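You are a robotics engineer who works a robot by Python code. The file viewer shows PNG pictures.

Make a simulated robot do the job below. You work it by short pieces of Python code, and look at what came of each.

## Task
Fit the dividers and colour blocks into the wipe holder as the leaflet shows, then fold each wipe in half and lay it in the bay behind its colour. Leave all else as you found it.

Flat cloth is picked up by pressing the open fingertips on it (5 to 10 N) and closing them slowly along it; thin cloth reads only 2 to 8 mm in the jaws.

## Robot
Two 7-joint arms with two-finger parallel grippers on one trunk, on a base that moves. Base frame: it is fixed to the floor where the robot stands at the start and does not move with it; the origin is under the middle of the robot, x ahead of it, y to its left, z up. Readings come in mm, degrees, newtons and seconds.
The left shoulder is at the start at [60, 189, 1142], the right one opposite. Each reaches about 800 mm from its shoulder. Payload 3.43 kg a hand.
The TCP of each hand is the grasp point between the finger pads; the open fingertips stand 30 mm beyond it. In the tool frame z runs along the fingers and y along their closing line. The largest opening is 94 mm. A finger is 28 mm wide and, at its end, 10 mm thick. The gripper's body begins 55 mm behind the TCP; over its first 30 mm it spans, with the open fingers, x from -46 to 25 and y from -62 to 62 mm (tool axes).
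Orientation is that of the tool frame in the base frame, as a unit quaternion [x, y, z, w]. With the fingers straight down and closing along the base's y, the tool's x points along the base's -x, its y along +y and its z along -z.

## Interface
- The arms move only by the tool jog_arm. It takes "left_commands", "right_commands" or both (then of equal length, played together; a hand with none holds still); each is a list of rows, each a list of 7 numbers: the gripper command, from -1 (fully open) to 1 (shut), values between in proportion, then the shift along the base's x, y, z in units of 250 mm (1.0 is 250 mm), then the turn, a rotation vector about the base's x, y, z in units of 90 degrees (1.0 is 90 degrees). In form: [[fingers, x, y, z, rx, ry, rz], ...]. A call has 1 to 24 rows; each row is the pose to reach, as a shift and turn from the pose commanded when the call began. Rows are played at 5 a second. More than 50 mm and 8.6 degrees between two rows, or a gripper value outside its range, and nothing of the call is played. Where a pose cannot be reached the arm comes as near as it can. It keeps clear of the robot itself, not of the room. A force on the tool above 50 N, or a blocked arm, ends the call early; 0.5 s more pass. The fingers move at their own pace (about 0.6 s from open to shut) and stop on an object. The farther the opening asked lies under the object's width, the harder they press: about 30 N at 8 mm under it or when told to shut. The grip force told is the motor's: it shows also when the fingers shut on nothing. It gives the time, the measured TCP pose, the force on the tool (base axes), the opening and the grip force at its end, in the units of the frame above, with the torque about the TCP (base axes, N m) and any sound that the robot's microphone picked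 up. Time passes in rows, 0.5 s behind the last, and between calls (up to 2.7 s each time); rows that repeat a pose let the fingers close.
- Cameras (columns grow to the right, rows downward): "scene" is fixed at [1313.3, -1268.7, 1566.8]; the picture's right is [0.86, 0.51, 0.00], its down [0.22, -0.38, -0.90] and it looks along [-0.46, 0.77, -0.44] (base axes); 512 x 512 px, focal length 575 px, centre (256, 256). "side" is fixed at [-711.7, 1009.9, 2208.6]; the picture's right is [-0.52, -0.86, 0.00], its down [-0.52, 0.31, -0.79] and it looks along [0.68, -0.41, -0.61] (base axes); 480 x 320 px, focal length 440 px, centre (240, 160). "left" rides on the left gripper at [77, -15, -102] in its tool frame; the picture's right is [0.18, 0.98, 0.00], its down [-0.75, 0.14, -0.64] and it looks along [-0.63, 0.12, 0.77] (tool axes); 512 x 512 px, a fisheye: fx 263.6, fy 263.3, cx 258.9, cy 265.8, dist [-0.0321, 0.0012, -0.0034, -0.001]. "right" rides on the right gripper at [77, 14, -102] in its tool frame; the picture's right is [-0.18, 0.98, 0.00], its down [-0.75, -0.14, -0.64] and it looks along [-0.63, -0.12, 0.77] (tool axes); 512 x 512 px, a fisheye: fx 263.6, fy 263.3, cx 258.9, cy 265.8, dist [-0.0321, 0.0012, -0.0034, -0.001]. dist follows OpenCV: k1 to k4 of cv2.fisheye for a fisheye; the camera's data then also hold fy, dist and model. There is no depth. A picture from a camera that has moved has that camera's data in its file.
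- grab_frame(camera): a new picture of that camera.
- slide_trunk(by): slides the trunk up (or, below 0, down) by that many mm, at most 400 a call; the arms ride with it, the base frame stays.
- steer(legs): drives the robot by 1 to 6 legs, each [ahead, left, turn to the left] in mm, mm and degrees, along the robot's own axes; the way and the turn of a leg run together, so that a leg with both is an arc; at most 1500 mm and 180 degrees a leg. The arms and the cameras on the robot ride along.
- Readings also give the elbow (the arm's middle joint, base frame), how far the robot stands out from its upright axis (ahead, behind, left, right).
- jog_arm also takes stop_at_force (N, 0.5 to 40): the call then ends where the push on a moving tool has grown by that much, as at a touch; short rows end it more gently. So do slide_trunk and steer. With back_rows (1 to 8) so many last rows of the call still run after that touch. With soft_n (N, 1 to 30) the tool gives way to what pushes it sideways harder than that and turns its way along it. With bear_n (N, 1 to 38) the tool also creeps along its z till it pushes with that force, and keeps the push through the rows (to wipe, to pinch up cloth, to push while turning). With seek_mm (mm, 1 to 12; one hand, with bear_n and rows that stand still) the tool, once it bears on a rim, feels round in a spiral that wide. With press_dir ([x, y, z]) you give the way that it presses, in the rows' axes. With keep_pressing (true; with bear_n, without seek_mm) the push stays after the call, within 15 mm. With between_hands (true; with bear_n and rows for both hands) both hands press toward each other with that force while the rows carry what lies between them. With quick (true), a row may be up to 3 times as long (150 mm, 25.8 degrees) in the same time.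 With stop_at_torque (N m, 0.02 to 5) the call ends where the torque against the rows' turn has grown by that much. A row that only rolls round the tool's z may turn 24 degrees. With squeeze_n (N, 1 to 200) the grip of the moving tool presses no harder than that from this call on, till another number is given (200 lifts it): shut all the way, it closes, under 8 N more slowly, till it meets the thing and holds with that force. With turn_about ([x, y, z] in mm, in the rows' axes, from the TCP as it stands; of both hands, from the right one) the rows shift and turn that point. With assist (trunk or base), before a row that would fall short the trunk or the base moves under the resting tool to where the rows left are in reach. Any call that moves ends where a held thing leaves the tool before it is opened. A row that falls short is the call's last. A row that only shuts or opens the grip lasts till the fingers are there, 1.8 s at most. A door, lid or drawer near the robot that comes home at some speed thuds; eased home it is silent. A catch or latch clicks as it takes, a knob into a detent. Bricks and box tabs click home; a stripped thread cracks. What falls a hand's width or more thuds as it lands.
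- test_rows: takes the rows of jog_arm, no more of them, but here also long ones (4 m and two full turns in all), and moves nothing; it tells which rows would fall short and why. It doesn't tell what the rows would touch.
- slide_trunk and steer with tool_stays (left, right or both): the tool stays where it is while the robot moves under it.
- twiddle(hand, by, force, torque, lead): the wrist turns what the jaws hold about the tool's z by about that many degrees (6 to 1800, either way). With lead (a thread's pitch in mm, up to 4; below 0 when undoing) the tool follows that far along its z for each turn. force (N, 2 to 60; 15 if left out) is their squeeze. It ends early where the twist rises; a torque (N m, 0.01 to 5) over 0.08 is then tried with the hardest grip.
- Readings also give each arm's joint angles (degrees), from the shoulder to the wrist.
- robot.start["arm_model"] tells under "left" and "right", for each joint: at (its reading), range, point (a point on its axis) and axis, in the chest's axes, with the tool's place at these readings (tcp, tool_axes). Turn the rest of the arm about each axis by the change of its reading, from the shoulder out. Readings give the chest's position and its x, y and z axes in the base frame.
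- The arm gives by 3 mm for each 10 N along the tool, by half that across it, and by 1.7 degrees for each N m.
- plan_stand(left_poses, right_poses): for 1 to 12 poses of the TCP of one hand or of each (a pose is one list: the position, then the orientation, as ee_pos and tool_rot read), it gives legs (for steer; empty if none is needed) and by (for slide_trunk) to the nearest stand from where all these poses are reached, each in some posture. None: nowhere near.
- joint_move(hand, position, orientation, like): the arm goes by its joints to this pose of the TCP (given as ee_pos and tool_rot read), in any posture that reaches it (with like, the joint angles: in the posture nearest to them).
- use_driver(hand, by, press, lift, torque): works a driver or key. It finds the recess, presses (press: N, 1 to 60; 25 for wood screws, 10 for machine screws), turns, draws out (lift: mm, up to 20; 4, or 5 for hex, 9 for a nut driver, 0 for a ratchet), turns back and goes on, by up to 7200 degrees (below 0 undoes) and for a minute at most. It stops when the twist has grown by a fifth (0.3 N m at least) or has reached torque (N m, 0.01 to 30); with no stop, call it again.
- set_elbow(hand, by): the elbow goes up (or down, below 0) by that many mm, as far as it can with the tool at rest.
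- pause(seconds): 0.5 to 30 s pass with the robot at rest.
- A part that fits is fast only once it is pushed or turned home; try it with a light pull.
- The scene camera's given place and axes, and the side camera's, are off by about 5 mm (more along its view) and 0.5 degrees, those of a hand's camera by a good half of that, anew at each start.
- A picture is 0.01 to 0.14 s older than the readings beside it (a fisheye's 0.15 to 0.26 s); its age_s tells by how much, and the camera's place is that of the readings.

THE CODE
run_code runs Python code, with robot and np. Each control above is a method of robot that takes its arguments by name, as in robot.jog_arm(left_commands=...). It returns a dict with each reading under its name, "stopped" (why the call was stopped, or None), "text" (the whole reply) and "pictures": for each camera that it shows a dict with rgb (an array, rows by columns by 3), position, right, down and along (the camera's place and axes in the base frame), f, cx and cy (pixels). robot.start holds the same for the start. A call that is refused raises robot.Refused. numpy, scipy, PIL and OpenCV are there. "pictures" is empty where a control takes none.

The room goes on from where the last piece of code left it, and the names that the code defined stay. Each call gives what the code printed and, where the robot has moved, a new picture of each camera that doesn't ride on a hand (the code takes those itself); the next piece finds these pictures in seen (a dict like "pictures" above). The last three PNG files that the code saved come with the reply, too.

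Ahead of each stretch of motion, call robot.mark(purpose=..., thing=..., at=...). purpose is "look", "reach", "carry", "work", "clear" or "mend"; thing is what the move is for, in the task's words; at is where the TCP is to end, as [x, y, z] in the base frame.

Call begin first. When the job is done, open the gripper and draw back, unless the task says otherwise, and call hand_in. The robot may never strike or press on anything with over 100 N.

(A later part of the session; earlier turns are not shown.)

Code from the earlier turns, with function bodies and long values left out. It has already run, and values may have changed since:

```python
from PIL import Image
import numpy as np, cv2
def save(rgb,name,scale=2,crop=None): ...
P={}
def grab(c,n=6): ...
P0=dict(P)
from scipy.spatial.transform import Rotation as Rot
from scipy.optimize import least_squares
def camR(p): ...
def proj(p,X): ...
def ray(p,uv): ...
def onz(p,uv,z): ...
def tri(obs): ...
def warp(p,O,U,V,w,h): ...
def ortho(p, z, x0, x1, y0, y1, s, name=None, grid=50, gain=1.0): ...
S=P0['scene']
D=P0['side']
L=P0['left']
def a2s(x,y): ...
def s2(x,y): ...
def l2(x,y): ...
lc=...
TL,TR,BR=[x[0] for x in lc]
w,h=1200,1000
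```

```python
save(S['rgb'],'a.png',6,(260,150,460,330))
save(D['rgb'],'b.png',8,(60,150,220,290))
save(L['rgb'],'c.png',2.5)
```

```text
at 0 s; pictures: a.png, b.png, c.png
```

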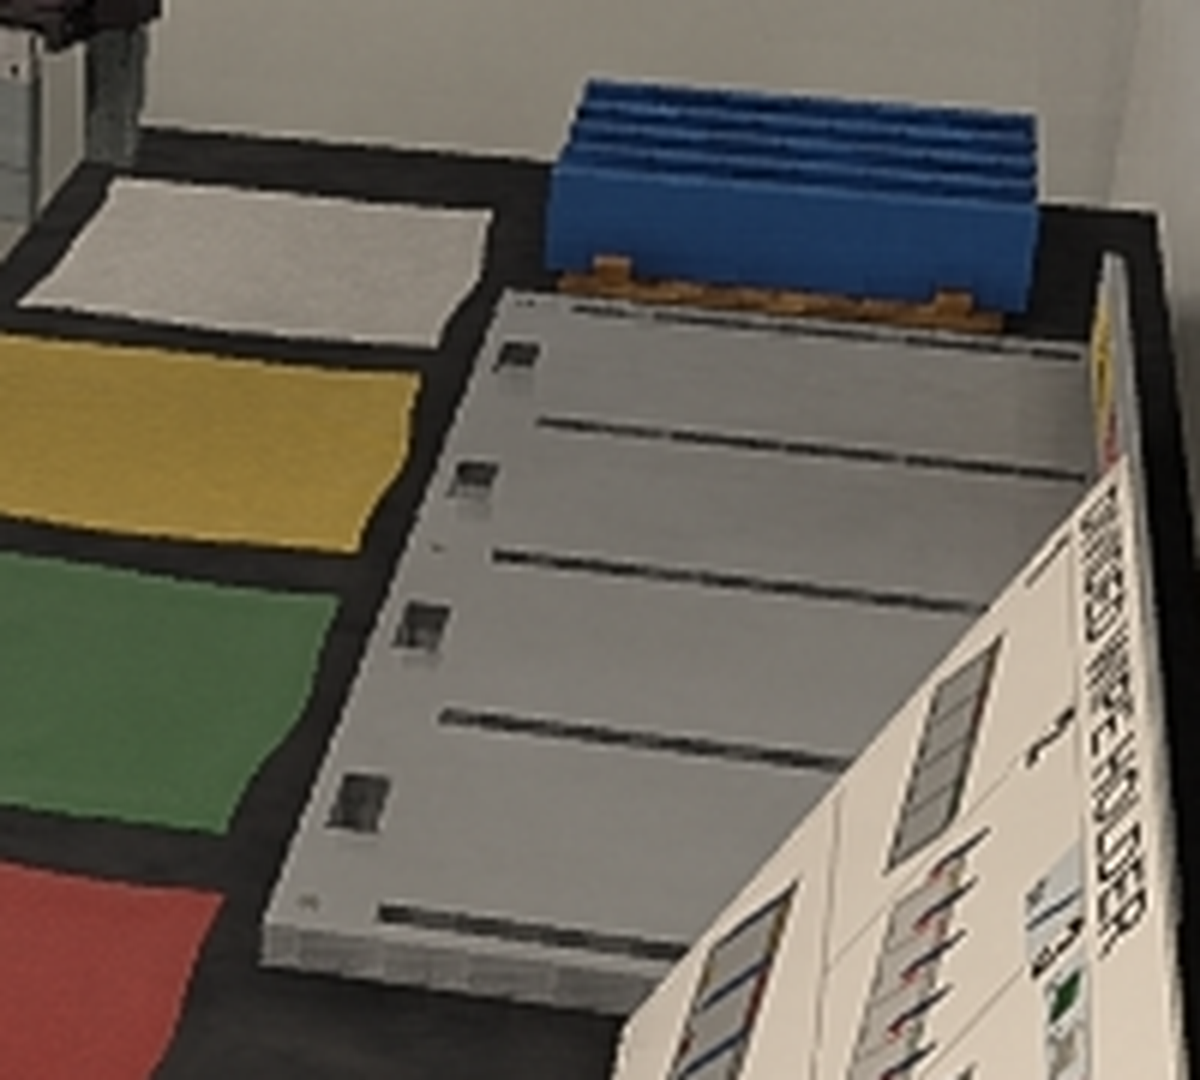

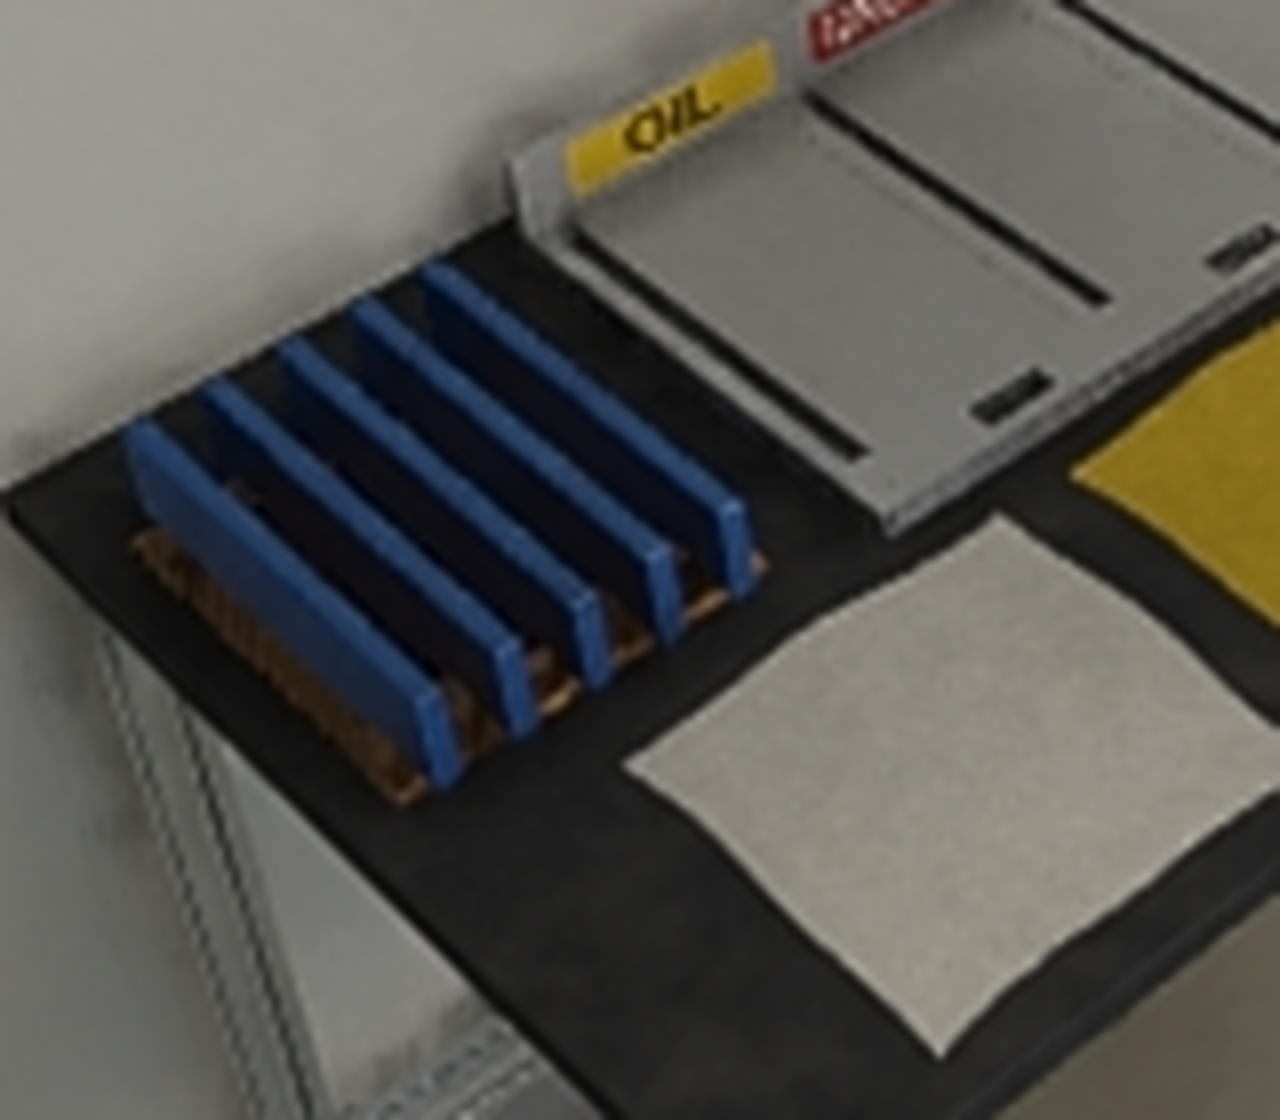

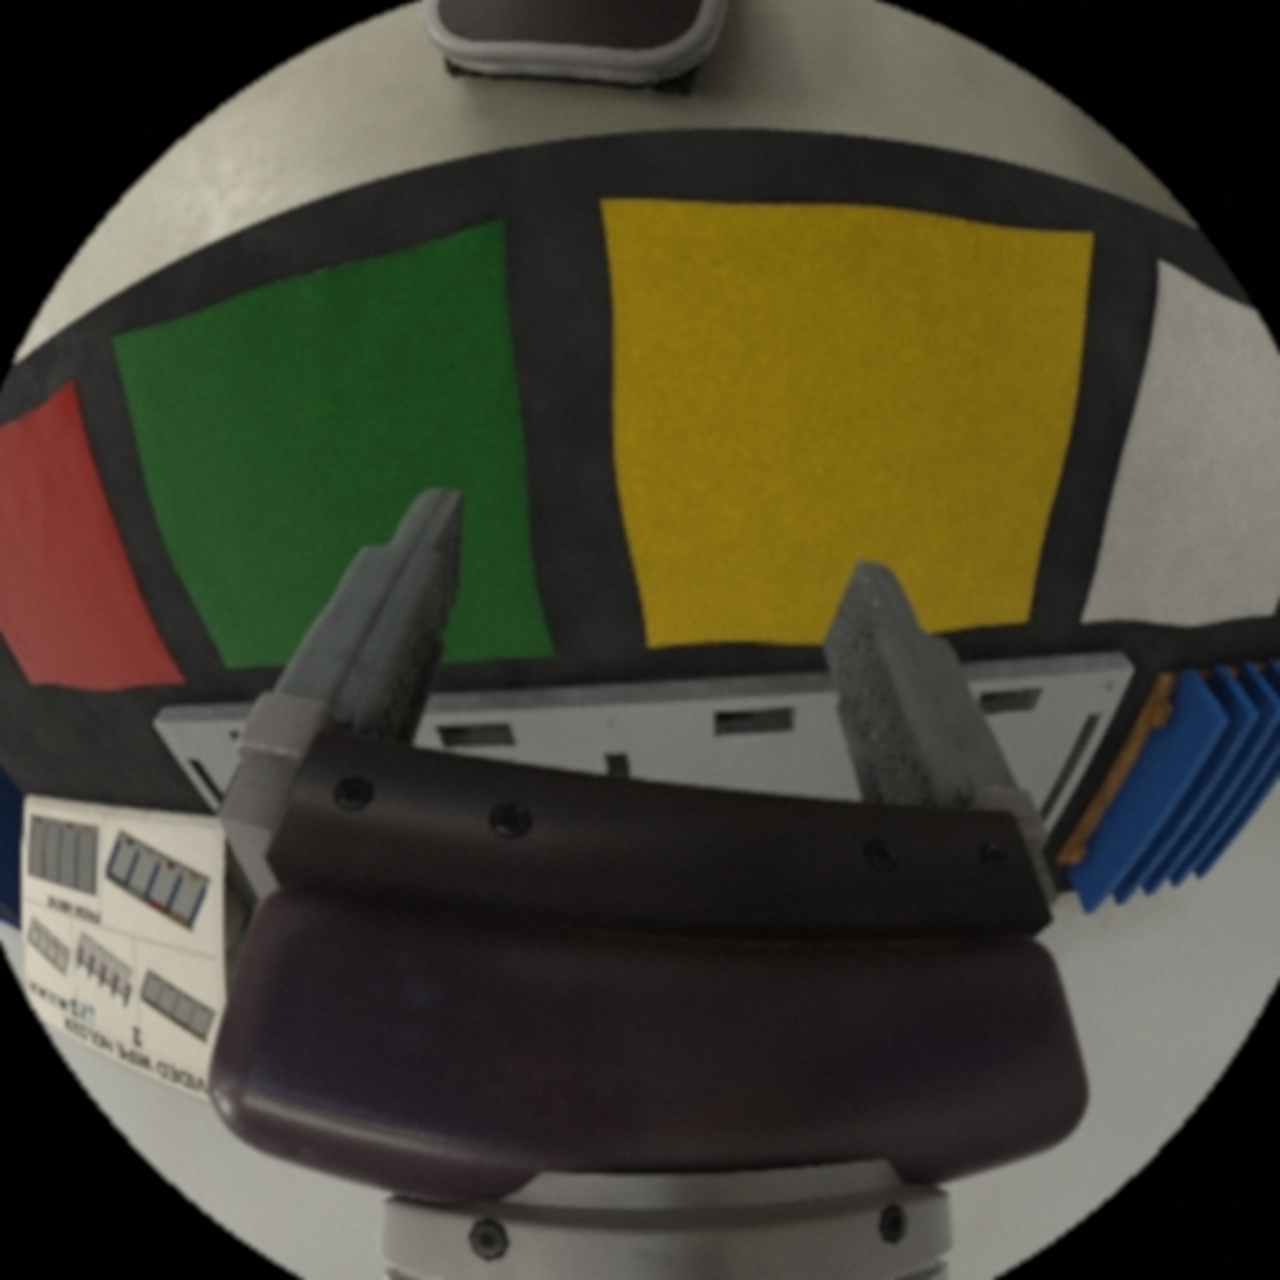

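```python
def sa(x,y): return (260+x/6-.5,150+y/6-.5)
def db(x,y): return (60+x/8-.5,150+y/8-.5)
def lc_(x,y): return (x/2.5-.5,y/2.5-.5)
pts={
'y_nr':('t',{'S':s2(601,583),'D':a2s(933,673),'L':lc_(601,198)}),
'y_fr':('t',{'S':sa(358,553),'D':a2s(770,571),'L':lc_(647,649)}),
'y_nl':('t',{'S':s2(647,514),'D':a2s(778,795),'L':lc_(1094,232)}),
'y_fl':('t',{'S':sa(422,374),'D':db(1068,472),'L':lc_(1029,622)}),
'w_nr':('t',{'S':sa(16,302),'D':a2s(739,821),'L':lc_(1159,259)}),
'w_fr':('t',{'S':sa(438,347),'D':db(997,512),'L':lc_(1082,623)}),
'w_fl':('t',{'S':sa(494,211),'D':db(622,765)}),
'w_nl':('t',{'S':sa(113,177),'D':db(941,1058)}),
'g_nl':('t',{'S':s2(591,597),'D':a2s(955,651),'L':lc_(504,218)}),
'g_fl':('t',{'S':sa(340,597),'D':a2s(802,547),'L':lc_(555,655)}),
'g_fr':('t',{'S':sa(226,834),'L':lc_(227,668)}),
'g_nr':('t',{'S':s2(520,686),'L':lc_(113,339)}),
'r_nl':('t',{'S':s2(511,710),'L':lc_(75,379)}),
'r_fl':('t',{'S':sa(224,896),'D':a2s(960,441),'L':lc_(185,683)}),
'r_fr':('t',{'S':s2(671,886),'L':lc_(31,685)}),
'r_nr':('t',{'S':s2(405,833),'D':a2s(1231,451)}),
'tab_nr':('t',{'S':s2(229,1028),'D':a2s(1349,376)}),
'tab_fl':('t',{'S':sa(1160,212),'D':a2s(80,686)}),
'h_l':('h',{'S':sa(505,290),'D':db(886,518),'L':lc_(1134,667)}),
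'h_r':('h',{'S':sa(263,920),'D':a2s(969,408),'L':lc_(155,721)}),
'p1':('h',{'S':sa(515,358),'D':db(1011,397)}),
'p2':('h',{'S':sa(471,478),'D':a2s(701,564),'L':lc_(754,721)}),
'p3':('h',{'S':sa(420,626),'L':lc_(477,735)}),
's1':('h',{'S':sa(572,309),'D':db(860,456),'L':lc_(1095,714)}),
's2':('h',{'S':sa(538,422),'D':db(1105,301)}),
's3':('h',{'S':sa(493,556),'D':a2s(742,521),'L':lc_(616,755)}),
's5':('h',{'S':sa(379,913),'D':a2s(934,400),'L':lc_(194,761)}),
's1b':('h',{'S':sa(1078,357),'D':db(575,235)}),
's2b':('h',{'S':sa(1083,476),'D':db(808,93)}),
'd1n':(None,{'S':sa(556,165),'D':db(732,505),'L':lc_(1228,718)}),
'd1f':(None,{'S':sa(1035,203),'D':db(433,263),'L':lc_(1088,913)}),
'd5n':(None,{'S':sa(588,80),'D':db(425,692)}),
'd5f':(None,{'S':sa(1035,116),'D':db(133,423)}),
}
def adj(p,v):
    q=dict(p); R=Rot.from_rotvec(np.radians(v[3:6])).as_matrix()
    q['position']=np.asarray(p['position'])+v[:3]
    for k in ['right','down','along']: q[k]=R@np.asarray(p[k])
    return q
cams={'S':S,'D':D,'L':L}; names=list(pts)
X0=np.array([tri([(cams[c],uv) for c,uv in pts[n][1].items()])[0] for n in names])
def res(v):
    cs={c:adj(cams[c],v[6*i:6*i+6]) for i,c in enumerate('SDL')}
    X=v[20:].reshape(-1,3); r=[]
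    for n,x in zip(names,X):
        for c,uv in pts[n][1].items(): r+=list((proj(cs[c],x)-uv)/0.5)
        if pts[n][0]: r.append((x[2]-v[18+(pts[n][0]=='h')])/0.5)
    for i,(a,b) in enumerate([(5,.5),(5,.5),(4,.4)]): r+=list(v[6*i:6*i+3]/a)+list(v[6*i+3:6*i+6]/b)
    return np.array(r)
o=least_squares(res,np.r_[np.zeros(18),840,858,X0.ravel()],loss='soft_l1')
print(o.x[:20],np.sqrt(np.mean(o.fun**2)))
SA,DA,LA=[adj(cams[c],o.x[6*i:6*i+6]) for i,c in enumerate('SDL')]
vS,vD=o.x[:6].copy(),o.x[6:12].copy()
XP=dict(zip(names,o.x[20:].reshape(-1,3)))
dd=XP['h_l']-XP['h_r']; ang=np.degrees(np.arctan2(-dd[0],dd[1])); print(ang)
Rt=Rot.from_euler('z',ang,degrees=True).as_matrix()
for n in names: print(n,XP[n],XP[n]@Rt)
```

```text
[  1.9   2.5  -2.    0.1  -0.   -0.4  -1.6   2.6  -1.2  -0.1   0.2  -0.   -0.2  -4.2   2.3  -0.   -0.4  -0.1 836.  854.2] 0.5188170793717536
15.022353292943935
y_nr [436.  146.4 836. ] [459.   28.4 836. ]
y_fr [681.7 213.  835.9] [713.6  29.  835.9]
y_nl [365.9 388.  836. ] [453.9 279.9 836. ]
y_fl [611.2 455.9 836.1] [708.5 281.9 836.1]
w_nr [355.1 439.  836.1] [456.7 331.9 836.1]
w_fr [601.6 503.  836. ] [711.4 329.9 836. ]
w_fl [535.9 744.7 836. ] [710.6 580.4 836. ]
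w_nl [289.1 680.9 835.9] [455.7 582.7 835.9]
g_nl [450.4 104.6 836. ] [462.1 -15.7 836. ]
g_fl [696.5 158.9 836. ] [713.9 -27.1 836. ]
g_fr [753.5 -84.1 835.9] [ 706.  -276.5  835.9]
g_nr [ 507.7 -136.5  836.2] [ 455.  -263.4  836.2]
r_nl [ 530.3 -181.6  835.8] [ 465.1 -312.9  835.8]
r_fl [ 777.6 -133.1  836.1] [ 716.5 -330.1  836.1]
r_fr [ 828.8 -374.1  836.2] [ 703.5 -576.2  836.2]
r_nr [ 579.7 -424.1  836. ] [ 450.  -559.9  836. ]
tab_nr [ 630.5 -695.5  835.9] [ 428.7 -835.1  835.9]
tab_fl [906.6 968.8 835.8] [1126.8  700.7  835.8]
h_l [615.5 562.9 854.2] [740.4 384.1 854.2]
h_r [ 812.1 -169.4  854.1] [ 740.4 -374.1  854.1]
p1 [664.3 462.8 854.3] [761.6 274.8 854.3]
p2 [711.6 287.  854.4] [761.7  92.8 854.4]
p3 [757.8 114.5 854.2] [761.6 -85.8 854.2]
s1 [663.9 554.7 854.3] [784.9 363.6 854.3]
s2 [711.1 380.3 854.3] [785.3 183.  854.3]
s3 [757.9 206.6 854.3] [785.5   3.1 854.3]
s5 [ 851.1 -140.5  854.2] [ 785.6 -356.3  854.2]
s1b [937.7 623.3 854.2] [1067.2  358.9  854.2]
s2b [984.5 452.2 854.3] [1068.   181.5  854.3]
d1n [607.4 648.1 906.6] [754.6 468.5 906.6]
d1f [882.8 717.  906.1] [1038.5  463.6  906.1]
d5n [564.3 825.  907.4] [758.9 650.5 907.4]
d5f [835.7 897.9 906. ] [1039.9  650.6  906. ]
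at 0 s; pictures: none, as the robot has not moved
```

```python
ANG=15.0
Rt=Rot.from_euler('z',ANG,degrees=True).as_matrix()
def T2B(x): return np.asarray(x,float)@Rt.T
def B2T(x): return np.asarray(x,float)@Rt
def camT(p):
    q=dict(p)
    for k in ['position','right','down','along']: q[k]=B2T(p[k])
    return q
ST,DT,LT=camT(SA),camT(DA),camT(LA)
ortho(ST,836,400,1150,-850,750,0.9,'a.png',100,1.2)
ortho(DT,854,400,1150,-850,750,0.9,'b.png',100,1.2)
save(S['rgb'],'c.png',10,(145,325,255,430))
```

```text
at 0 s; pictures: a.png, b.png, c.png
```

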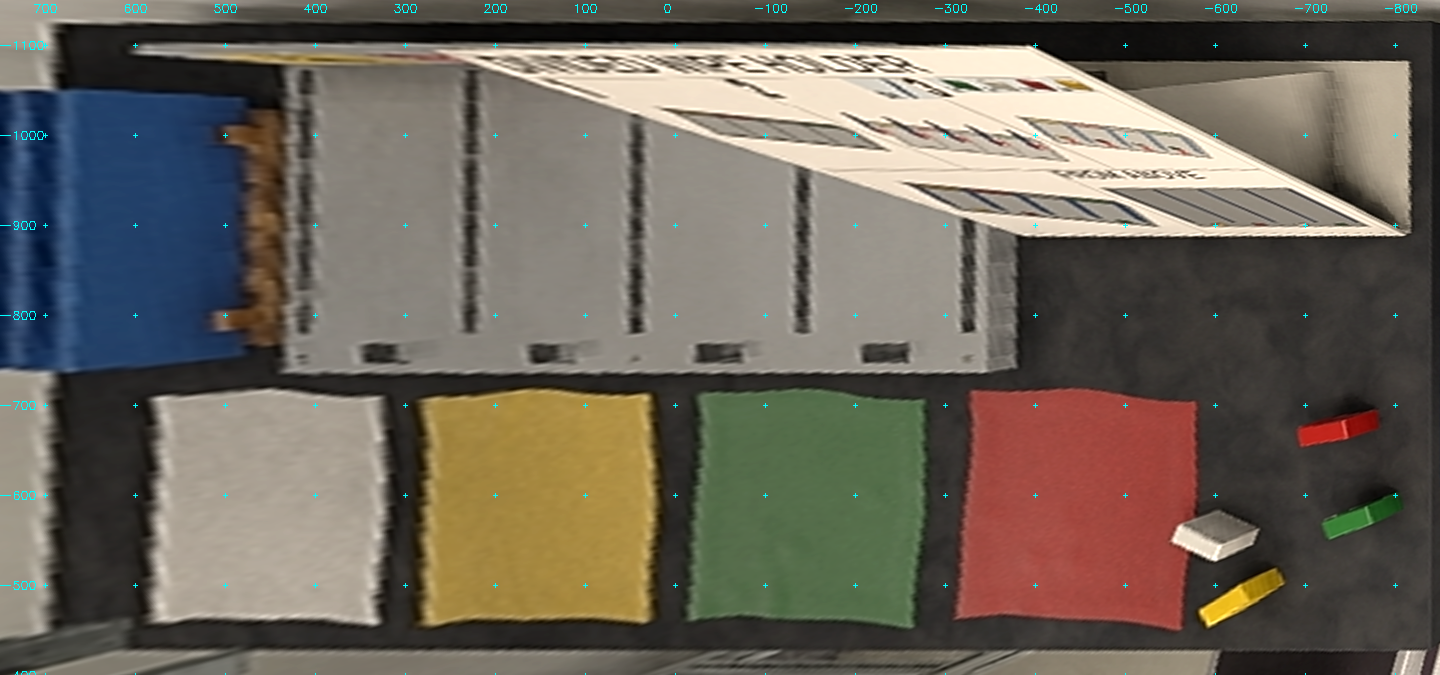

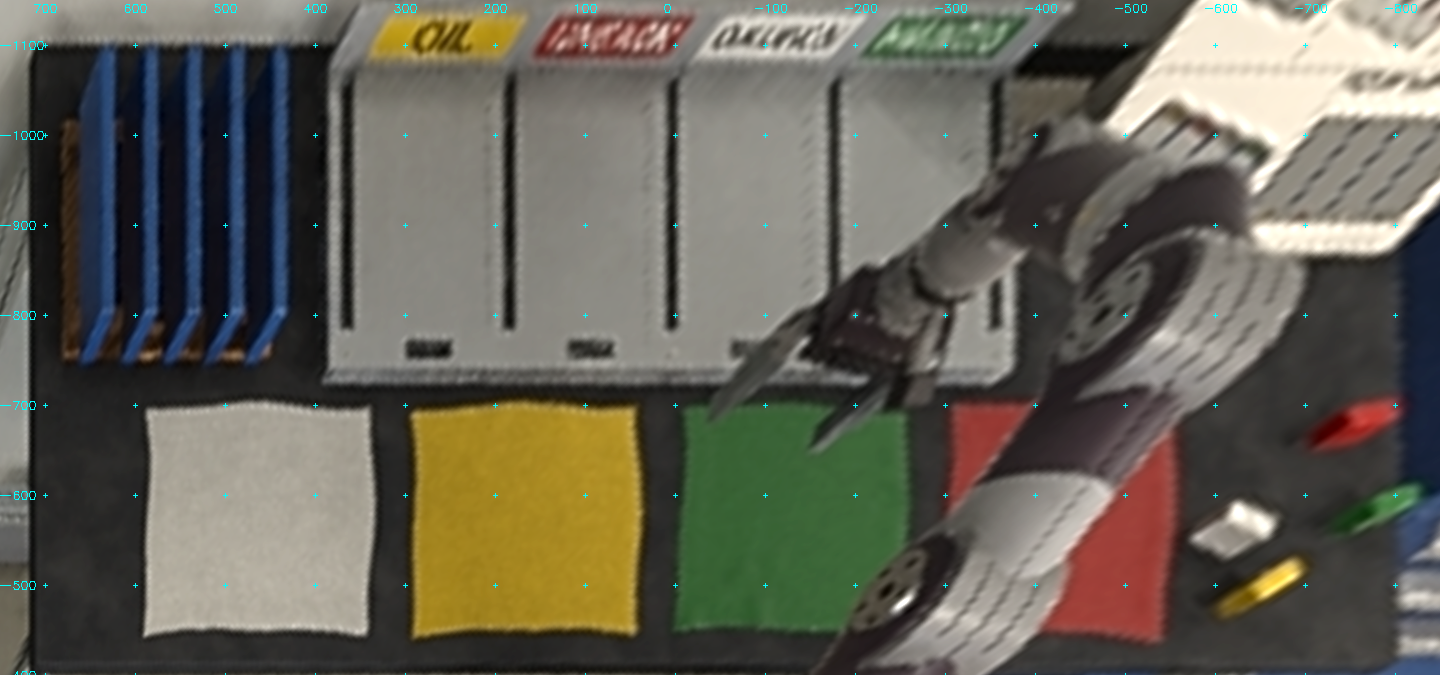

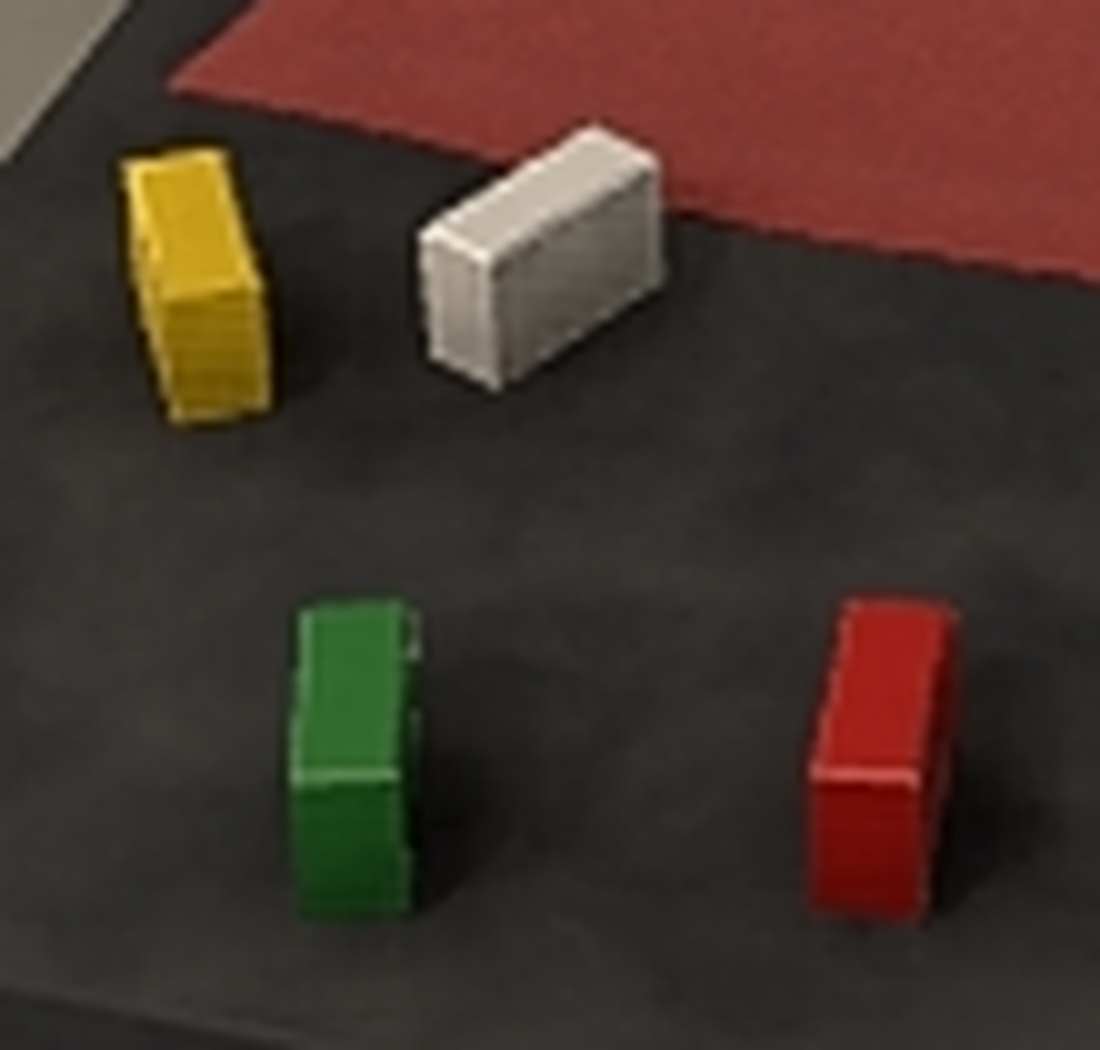

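```python
save(S['rgb'],'a.png',3.2,(0,110,260,512),)
im=(np.clip(D['rgb']/255,0,1)**0.6*255); save(im,'b.png',5,(200,100,480,320))
R0=P0['right']; im=(np.clip(R0['rgb']/255,0,1)**0.7*255); save(im,'c.png',4,(200,0,512,340))
```

```text
at 0 s; pictures: a.png, b.png, c.png
```

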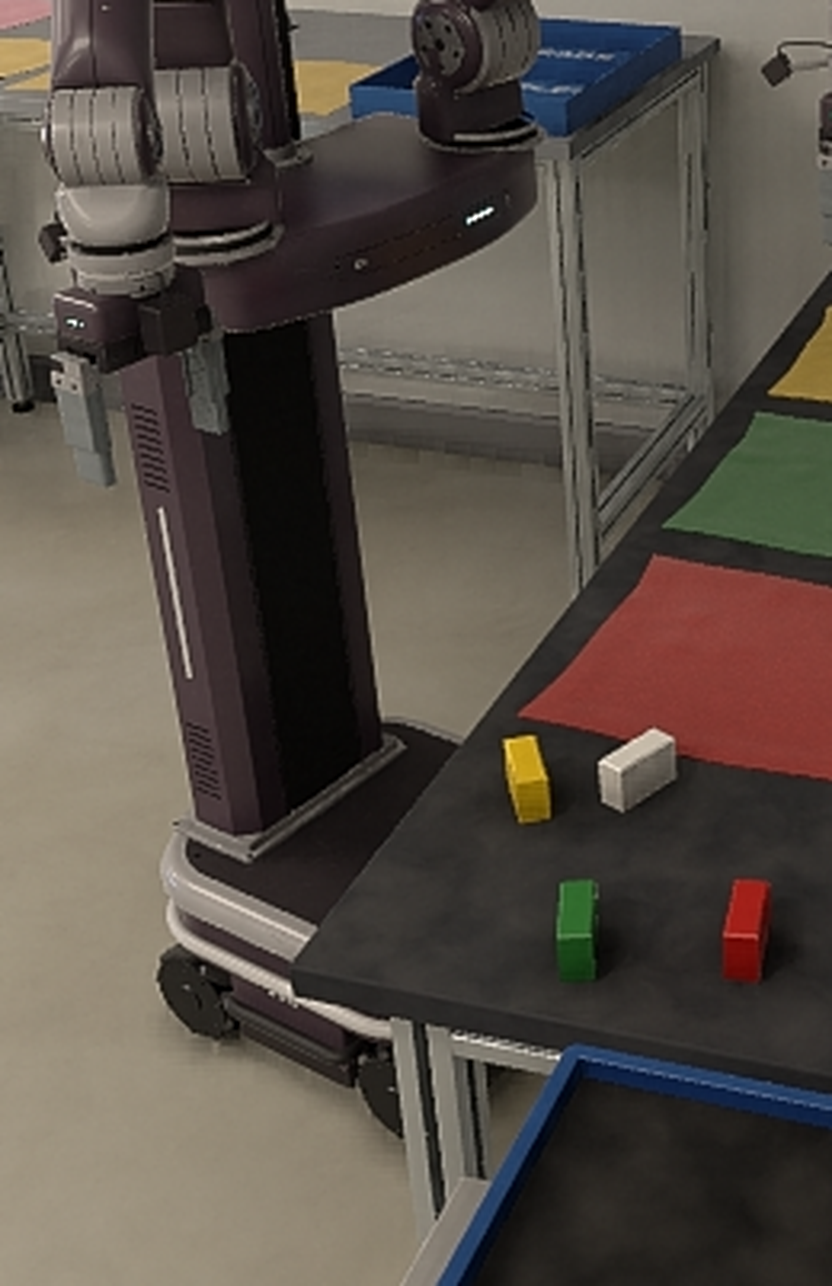

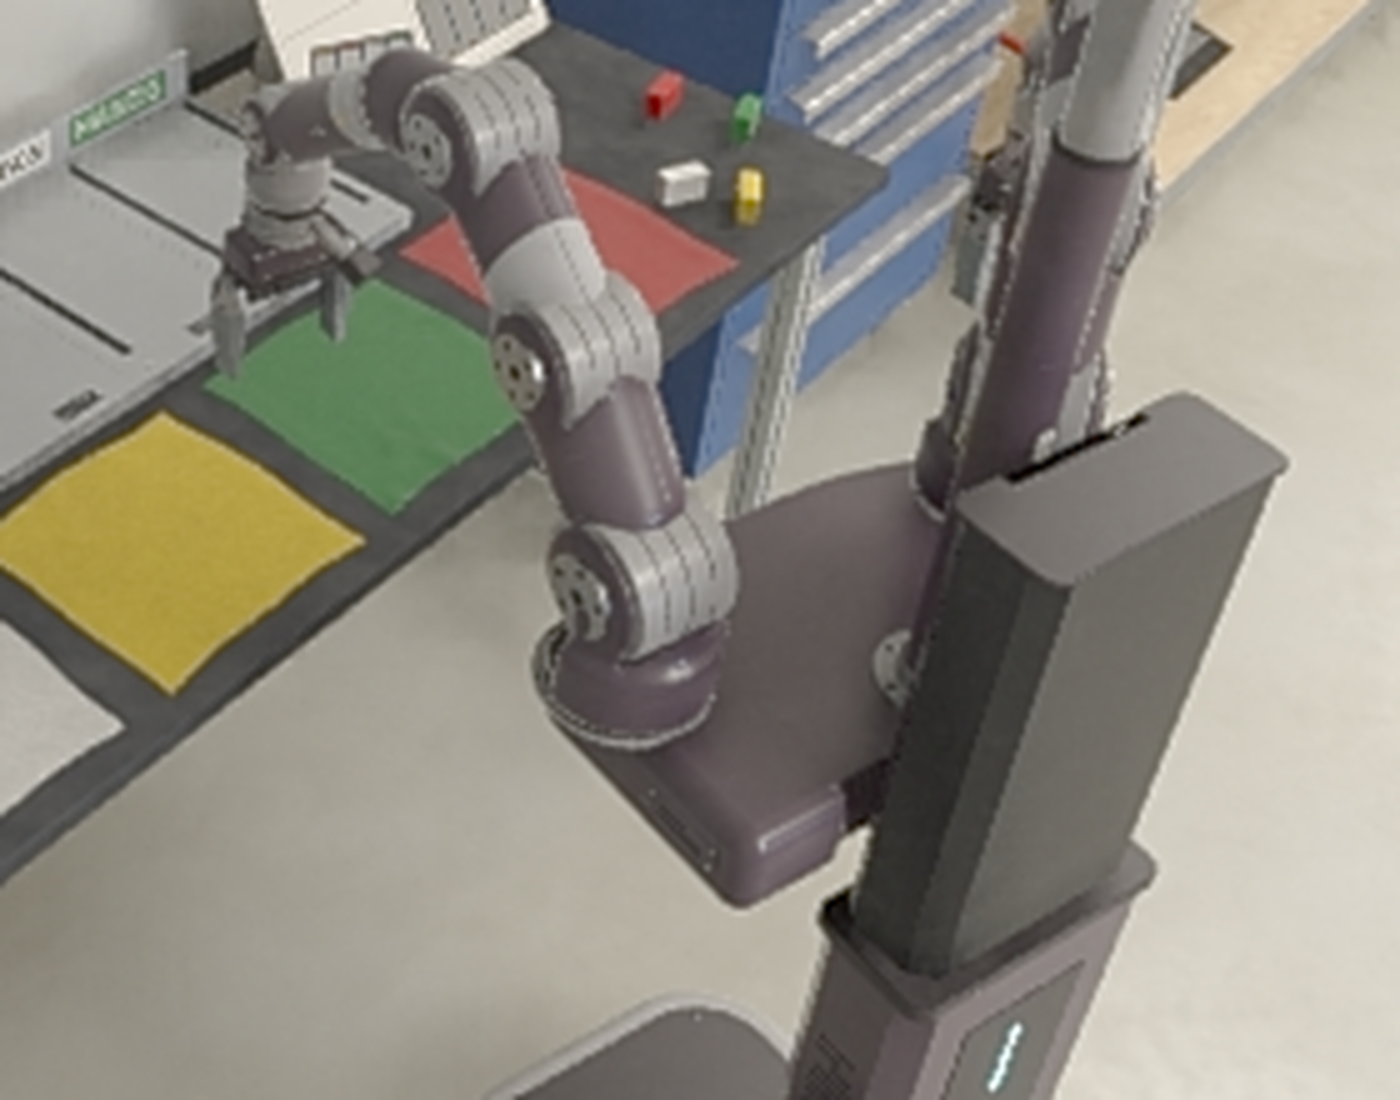

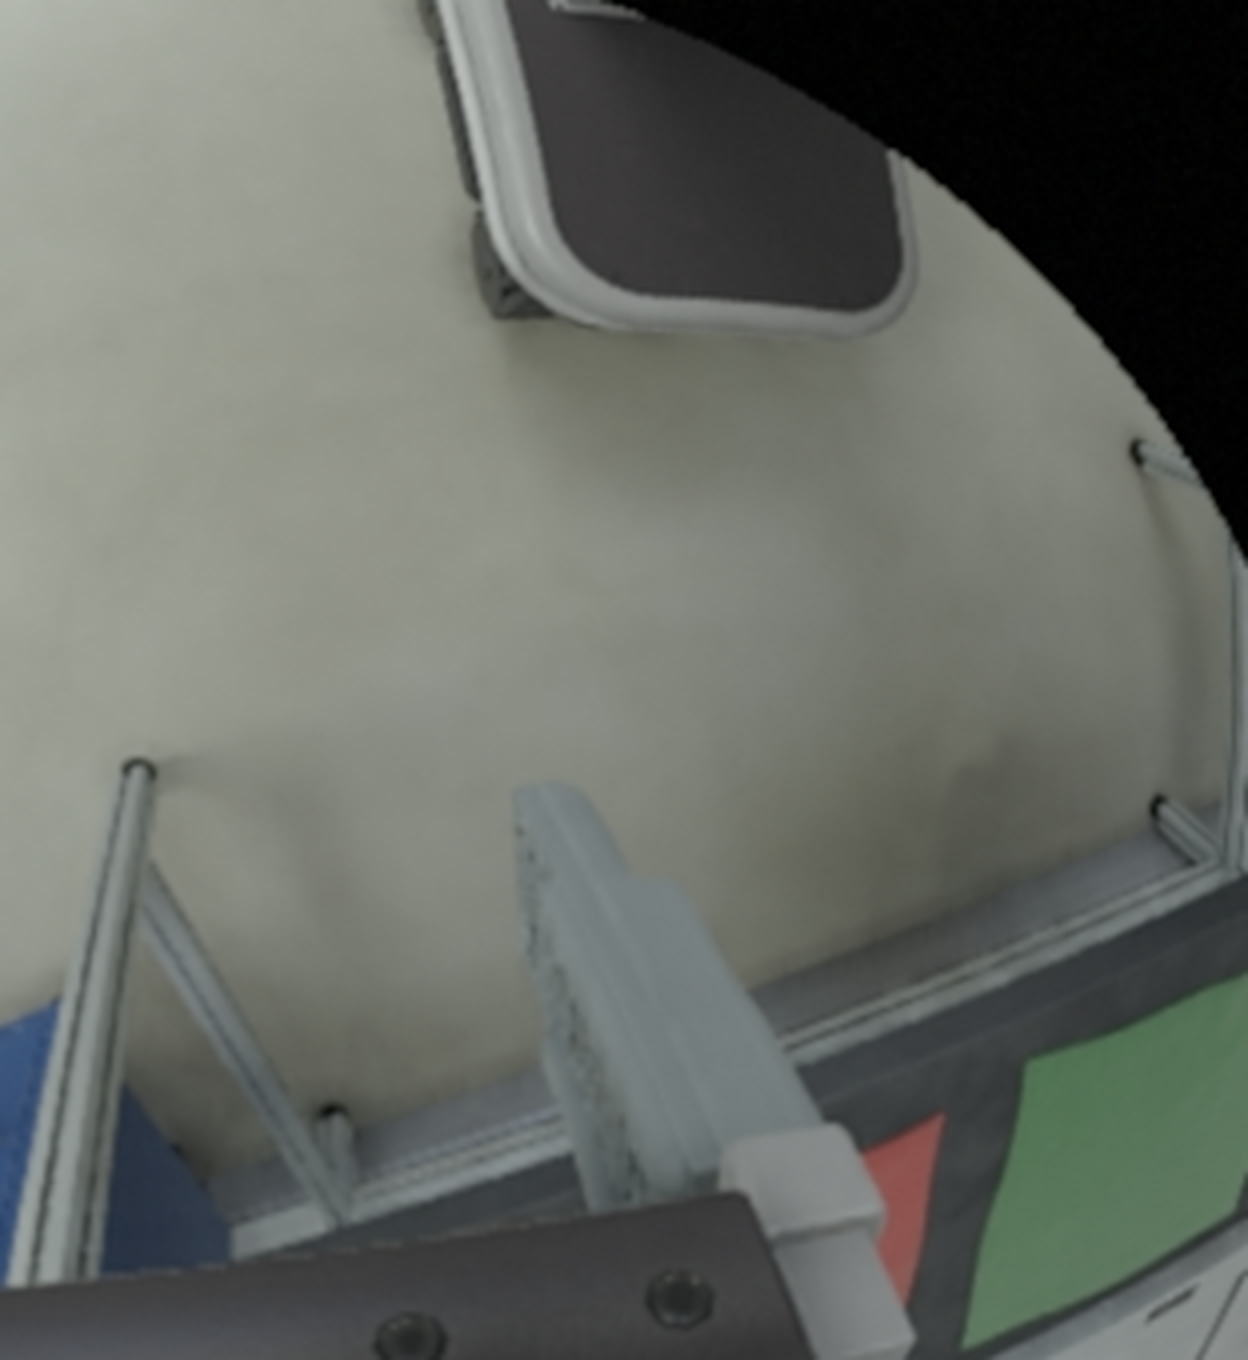

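```python
def s3(x,y): return (x/3.2-.5,110+y/3.2-.5)
def r4(x,y): return (200+x/4-.5,y/4-.5)
def d5(x,y): return (200+x/5-.5,100+y/5-.5)
X,e=tri([(SA,s3(250,858)),(R0,r4(553,5))]); print('col plate front right',X,e)
print('plate fl',onz(SA,s3(405,745),X[2]),'col',onz(SA,s3(262,832),X[2]+15),onz(SA,s3(288,812),X[2]+15),onz(SA,s3(381,745),X[2]+15))
for uv in [(520,270),(620,332),(850,335),(915,260)]: print('bumper',onz(R0,r4(*uv),X[2]-20))
for uv in [(138,768),(333,1110),(1138,452),(1158,805)]: print('leg',B2T(onz(R0,r4(*uv),0)))
print('chest led',[ (z,onz(SA,s3(480,215),z)) for z in (980,1000,1020)])
print('chest bottom',[ (z,onz(SA,s3(400,285),z)) for z in (940,960,980)])
print('chest top front',onz(DA,d5(840,470),1040))
print('back wall top',tri([(ST,sa(1113,255)),(DT,db(508,163))]), onz(DT,db(545,245),854))
print('leaflet',[B2T(tri([(SA,(330+a[0]/5-.5,210+a[1]/5-.5)),(DA,(235+b[0]/12-.5,50+b[1]/12-.5))])[0]) for a,b in [((586,78),(112,378)),((640,628),(700,92)),((52,1195),(897,655))]])
print('div1 bottom near',tri([(ST,sa(547,265)),(DT,db(750,590))]),'far', onz(ST,sa(1028,312),846))
AM=robot.start['arm_model']
def fk(h,q,full=False):
    m=AM[h]; R=np.eye(3); t=np.zeros(3); ps=[]
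    for i in range(7):
        a=np.array(m['axis'][i]); a=a/np.linalg.norm(a); p=np.array(m['point'][i])
        ps.append(R@p+t)
        Ri=Rot.from_rotvec(a*np.radians(q[i]-m['at'][i])).as_matrix()
        t=t+R@(p-Ri@p); R=R@Ri
    P_=R@np.array(m['tcp'])+t; A=R@np.array(m['tool_axes']).T
    return (P_,A,ps) if full else (P_,A)
def ik(h,p,A,q0=None):
    m=AM[h]; lo,hi=np.array(m['range']).T
    q0=np.array(m['at'] if q0 is None else q0,float).clip(lo+.01,hi-.01)
    def f(q):
        P_,B=fk(h,q); return np.r_[P_-p,Rot.from_matrix(B@A.T).as_rotvec()*300,(q-q0)*0.002]
    o=least_squares(f,q0,bounds=(lo,hi)); return o.x,np.linalg.norm(o.fun[:6])
DOWN=np.array([[-1,0,0],[0,1,0],[0,0,-1.]])
for z in (-180,-240,-300):
    print(z,[(r,round(ik('left',np.array([58+r,189,z]),DOWN)[1],1)) for r in (150,200,250,300,450,500,520,540,560)])
```

```text
col plate front right [ -79.7 -147.9  262.6] [1.7, 1.9]
plate fl [-76.5 114.4 262.6] col [ -83.9 -114.8  277.6] [-85.6 -72.4 277.6] [-85.7  83.8 277.6]
bumper [ 175.4 -220.5  242.6]
bumper [ 232.3 -142.2  242.6]
bumper [220.   84.6 242.6]
bumper [130.9 169.2 242.6]
leg [ 488.3 -809.1    0. ]
leg [1078.1 -807.2    0. ]
leg [484.5 640.7   0. ]
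leg [1070.5  646.9    0. ]
chest led [(980, array([122.3, 105.4, 980. ])), (1000, array([ 163.1,   58.5, 1000. ])), (1020, array([ 203.9,   11.6, 1020. ]))]
chest bottom [(940, array([113.7,  -9.8, 940. ])), (960, array([152.2, -50. , 960. ])), (980, array([190.6, -90.2, 980. ]))]
chest top front [ 137.3  -93.5 1040. ]
back wall top (array([1080.5,  384.6,  908.4]), [0.1, 0.1]) [1063.  381.  854.]
leaflet [array([1038.8, -392. , 1098.3]), array([1041.4, -815.8, 1098.2]), array([ 888.2, -814.6,  840.3])]
div1 bottom near (array([757.2, 463.9, 843.6]), [0.1, 0.1]) far [1042.3  451.5  846. ]
-180 [(150, np.float64(0.0)), (200, np.float64(0.0)), (250, np.float64(0.0)), (300, np.float64(0.0)), (450, np.float64(0.0)), (500, np.float64(0.0)), (520, np.float64(0.0)), (540, np.float64(7.9)), (560, np.float64(18.7))]
-240 [(150, np.float64(0.0)), (200, np.float64(0.0)), (250, np.float64(0.0)), (300, np.float64(0.0)), (450, np.float64(0.0)), (500, np.float64(0.0)), (520, np.float64(0.0)), (540, np.float64(0.0)), (560, np.float64(6.1))]
-300 [(150, np.float64(0.0)), (200, np.float64(0.0)), (250, np.float64(0.0)), (300, np.float64(0.0)), (450, np.float64(0.0)), (500, np.float64(0.0)), (520, np.float64(0.0)), (540, np.float64(0.0)), (560, np.float64(0.0))]
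at 0 s; pictures: none, as the robot has not moved
```

```python
from scipy.spatial.transform import Slerp
ST8=dict(robot.start); LOG=[]
def upd(r,show=True):
    global ST8
    ST8={**ST8,**{k:v for k,v in r.items() if k not in('pictures',)}}
    LOG.append({k:v for k,v in r.items() if k!='pictures'})
    if show: print(r['text'])
    return r
def poseT(h):
    return B2T(ST8[h+'_ee_pos']), Rt.T@Rot.from_quat(ST8[h+'_tool_rot']).as_matrix()
def baseT():
    x,y,a=ST8['robot x, y, heading']; p=B2T([x,y,0]); return np.array([p[0],p[1],a-ANG])
def leg_to(u,v,yaw,frm=None):
    b=baseT() if frm is None else frm; th=np.radians(yaw-b[2]); a=np.radians(b[2])+th/2
    d=np.array([u-b[0],v-b[1]]); k=1/np.sinc(th/2/np.pi)
    return [float(k*(np.cos(a)*d[0]+np.sin(a)*d[1])),float(k*(-np.sin(a)*d[0]+np.cos(a)*d[1])),float(np.degrees(th))]
print(leg_to(450,115,0))
robot.mark(purpose='reach',thing='dividers',at=list(map(float,T2B([968,300,1100]))))
upd(robot.slide_trunk(by=60),False)
upd(robot.steer(legs=[leg_to(450,115,0)]))
print(baseT(),poseT('left'))
```

```text
[432.183450474204, 169.0111975582728, 15.300000000000002]
time_s: 4.5
left_ee_pos: [863.4, 535.0, 1100.5]
left_tool_rot: [-0.13, 0.992, 0.001, -0.005]
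left_wrist_force: [0.1, 0.1, 0.4]
left_wrist_torque: [-0.02, 0.0, 0.0]
left_gripper_width: 94.1
left_finger_force: 0.1
left_joint angles: [-0.3, 37.0, -0.4, 89.0, -0.2, 54.9, 0.5]
left_elbow: [630.1, 475.0, 1435.8]
right_ee_pos: [811.0, -150.7, 1079.8]
right_tool_rot: [-0.131, 0.991, -0.002, 0.0]
right_wrist_force: [0.3, -0.1, -0.2]
right_wrist_torque: [0.01, 0.03, 0.0]
right_gripper_width: 94.1
right_finger_force: 0.1
right_joint angles: [49.8, 10.3, 26.6, 101.2, -0.1, 41.6, -50.0]
right_elbow: [639.0, -32.0, 1464.3]
trunk travel left (down, up): [-774.0, 216.0]
robot x, y, heading: [408.2, 222.5, 14.8]
stands out: [570.0, 240.0, 250.0, 520.0]
chest position: [411.5, 222.6, 1202.0]
chest axes: [[0.9671, 0.2542, -0.0022], [-0.2542, 0.9671, 0.0005], [0.0023, 0.0001, 1.0]]
[451.9 109.3  -0.2] (array([ 972.4,  293.3, 1100.5]), array([[-1.,  0., -0.],
       [ 0.,  1.,  0.],
       [ 0.,  0., -1.]]))
at 4 s; pictures: scene, side
```

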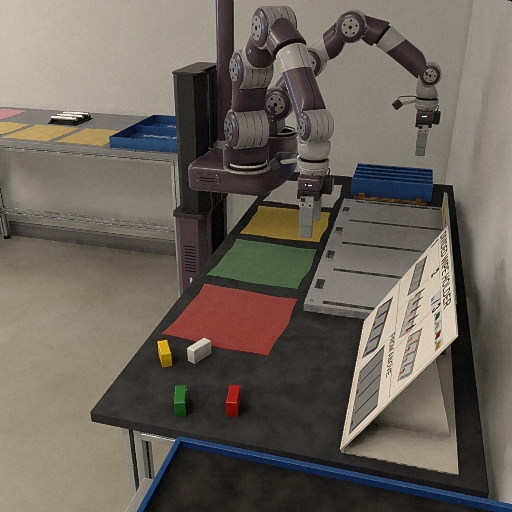

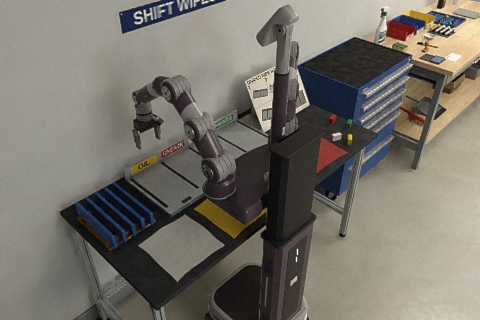

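```python
VIEWS=[]
def look(h,n=6,tag=''):
    p=camT(grab(h,n)); p['tcp'],p['A']=poseT(h); p['h']=h; p['tag']=tag; p['open']=ST8[h+'_gripper_width']; VIEWS.append(p); return p
def gam(rgb,g=0.75): return np.clip(rgb/255,0,1)**g*255
L1=look('left',8); R1=look('right',8)
save(gam(L1['rgb']),'a.png',2.5); save(gam(R1['rgb']),'b.png',2.5)
ortho(L1,854,720,1100,-50,720,2,'c.png',50,1.4)
```

```text
at 4 s; pictures: a.png, b.png, c.png
```

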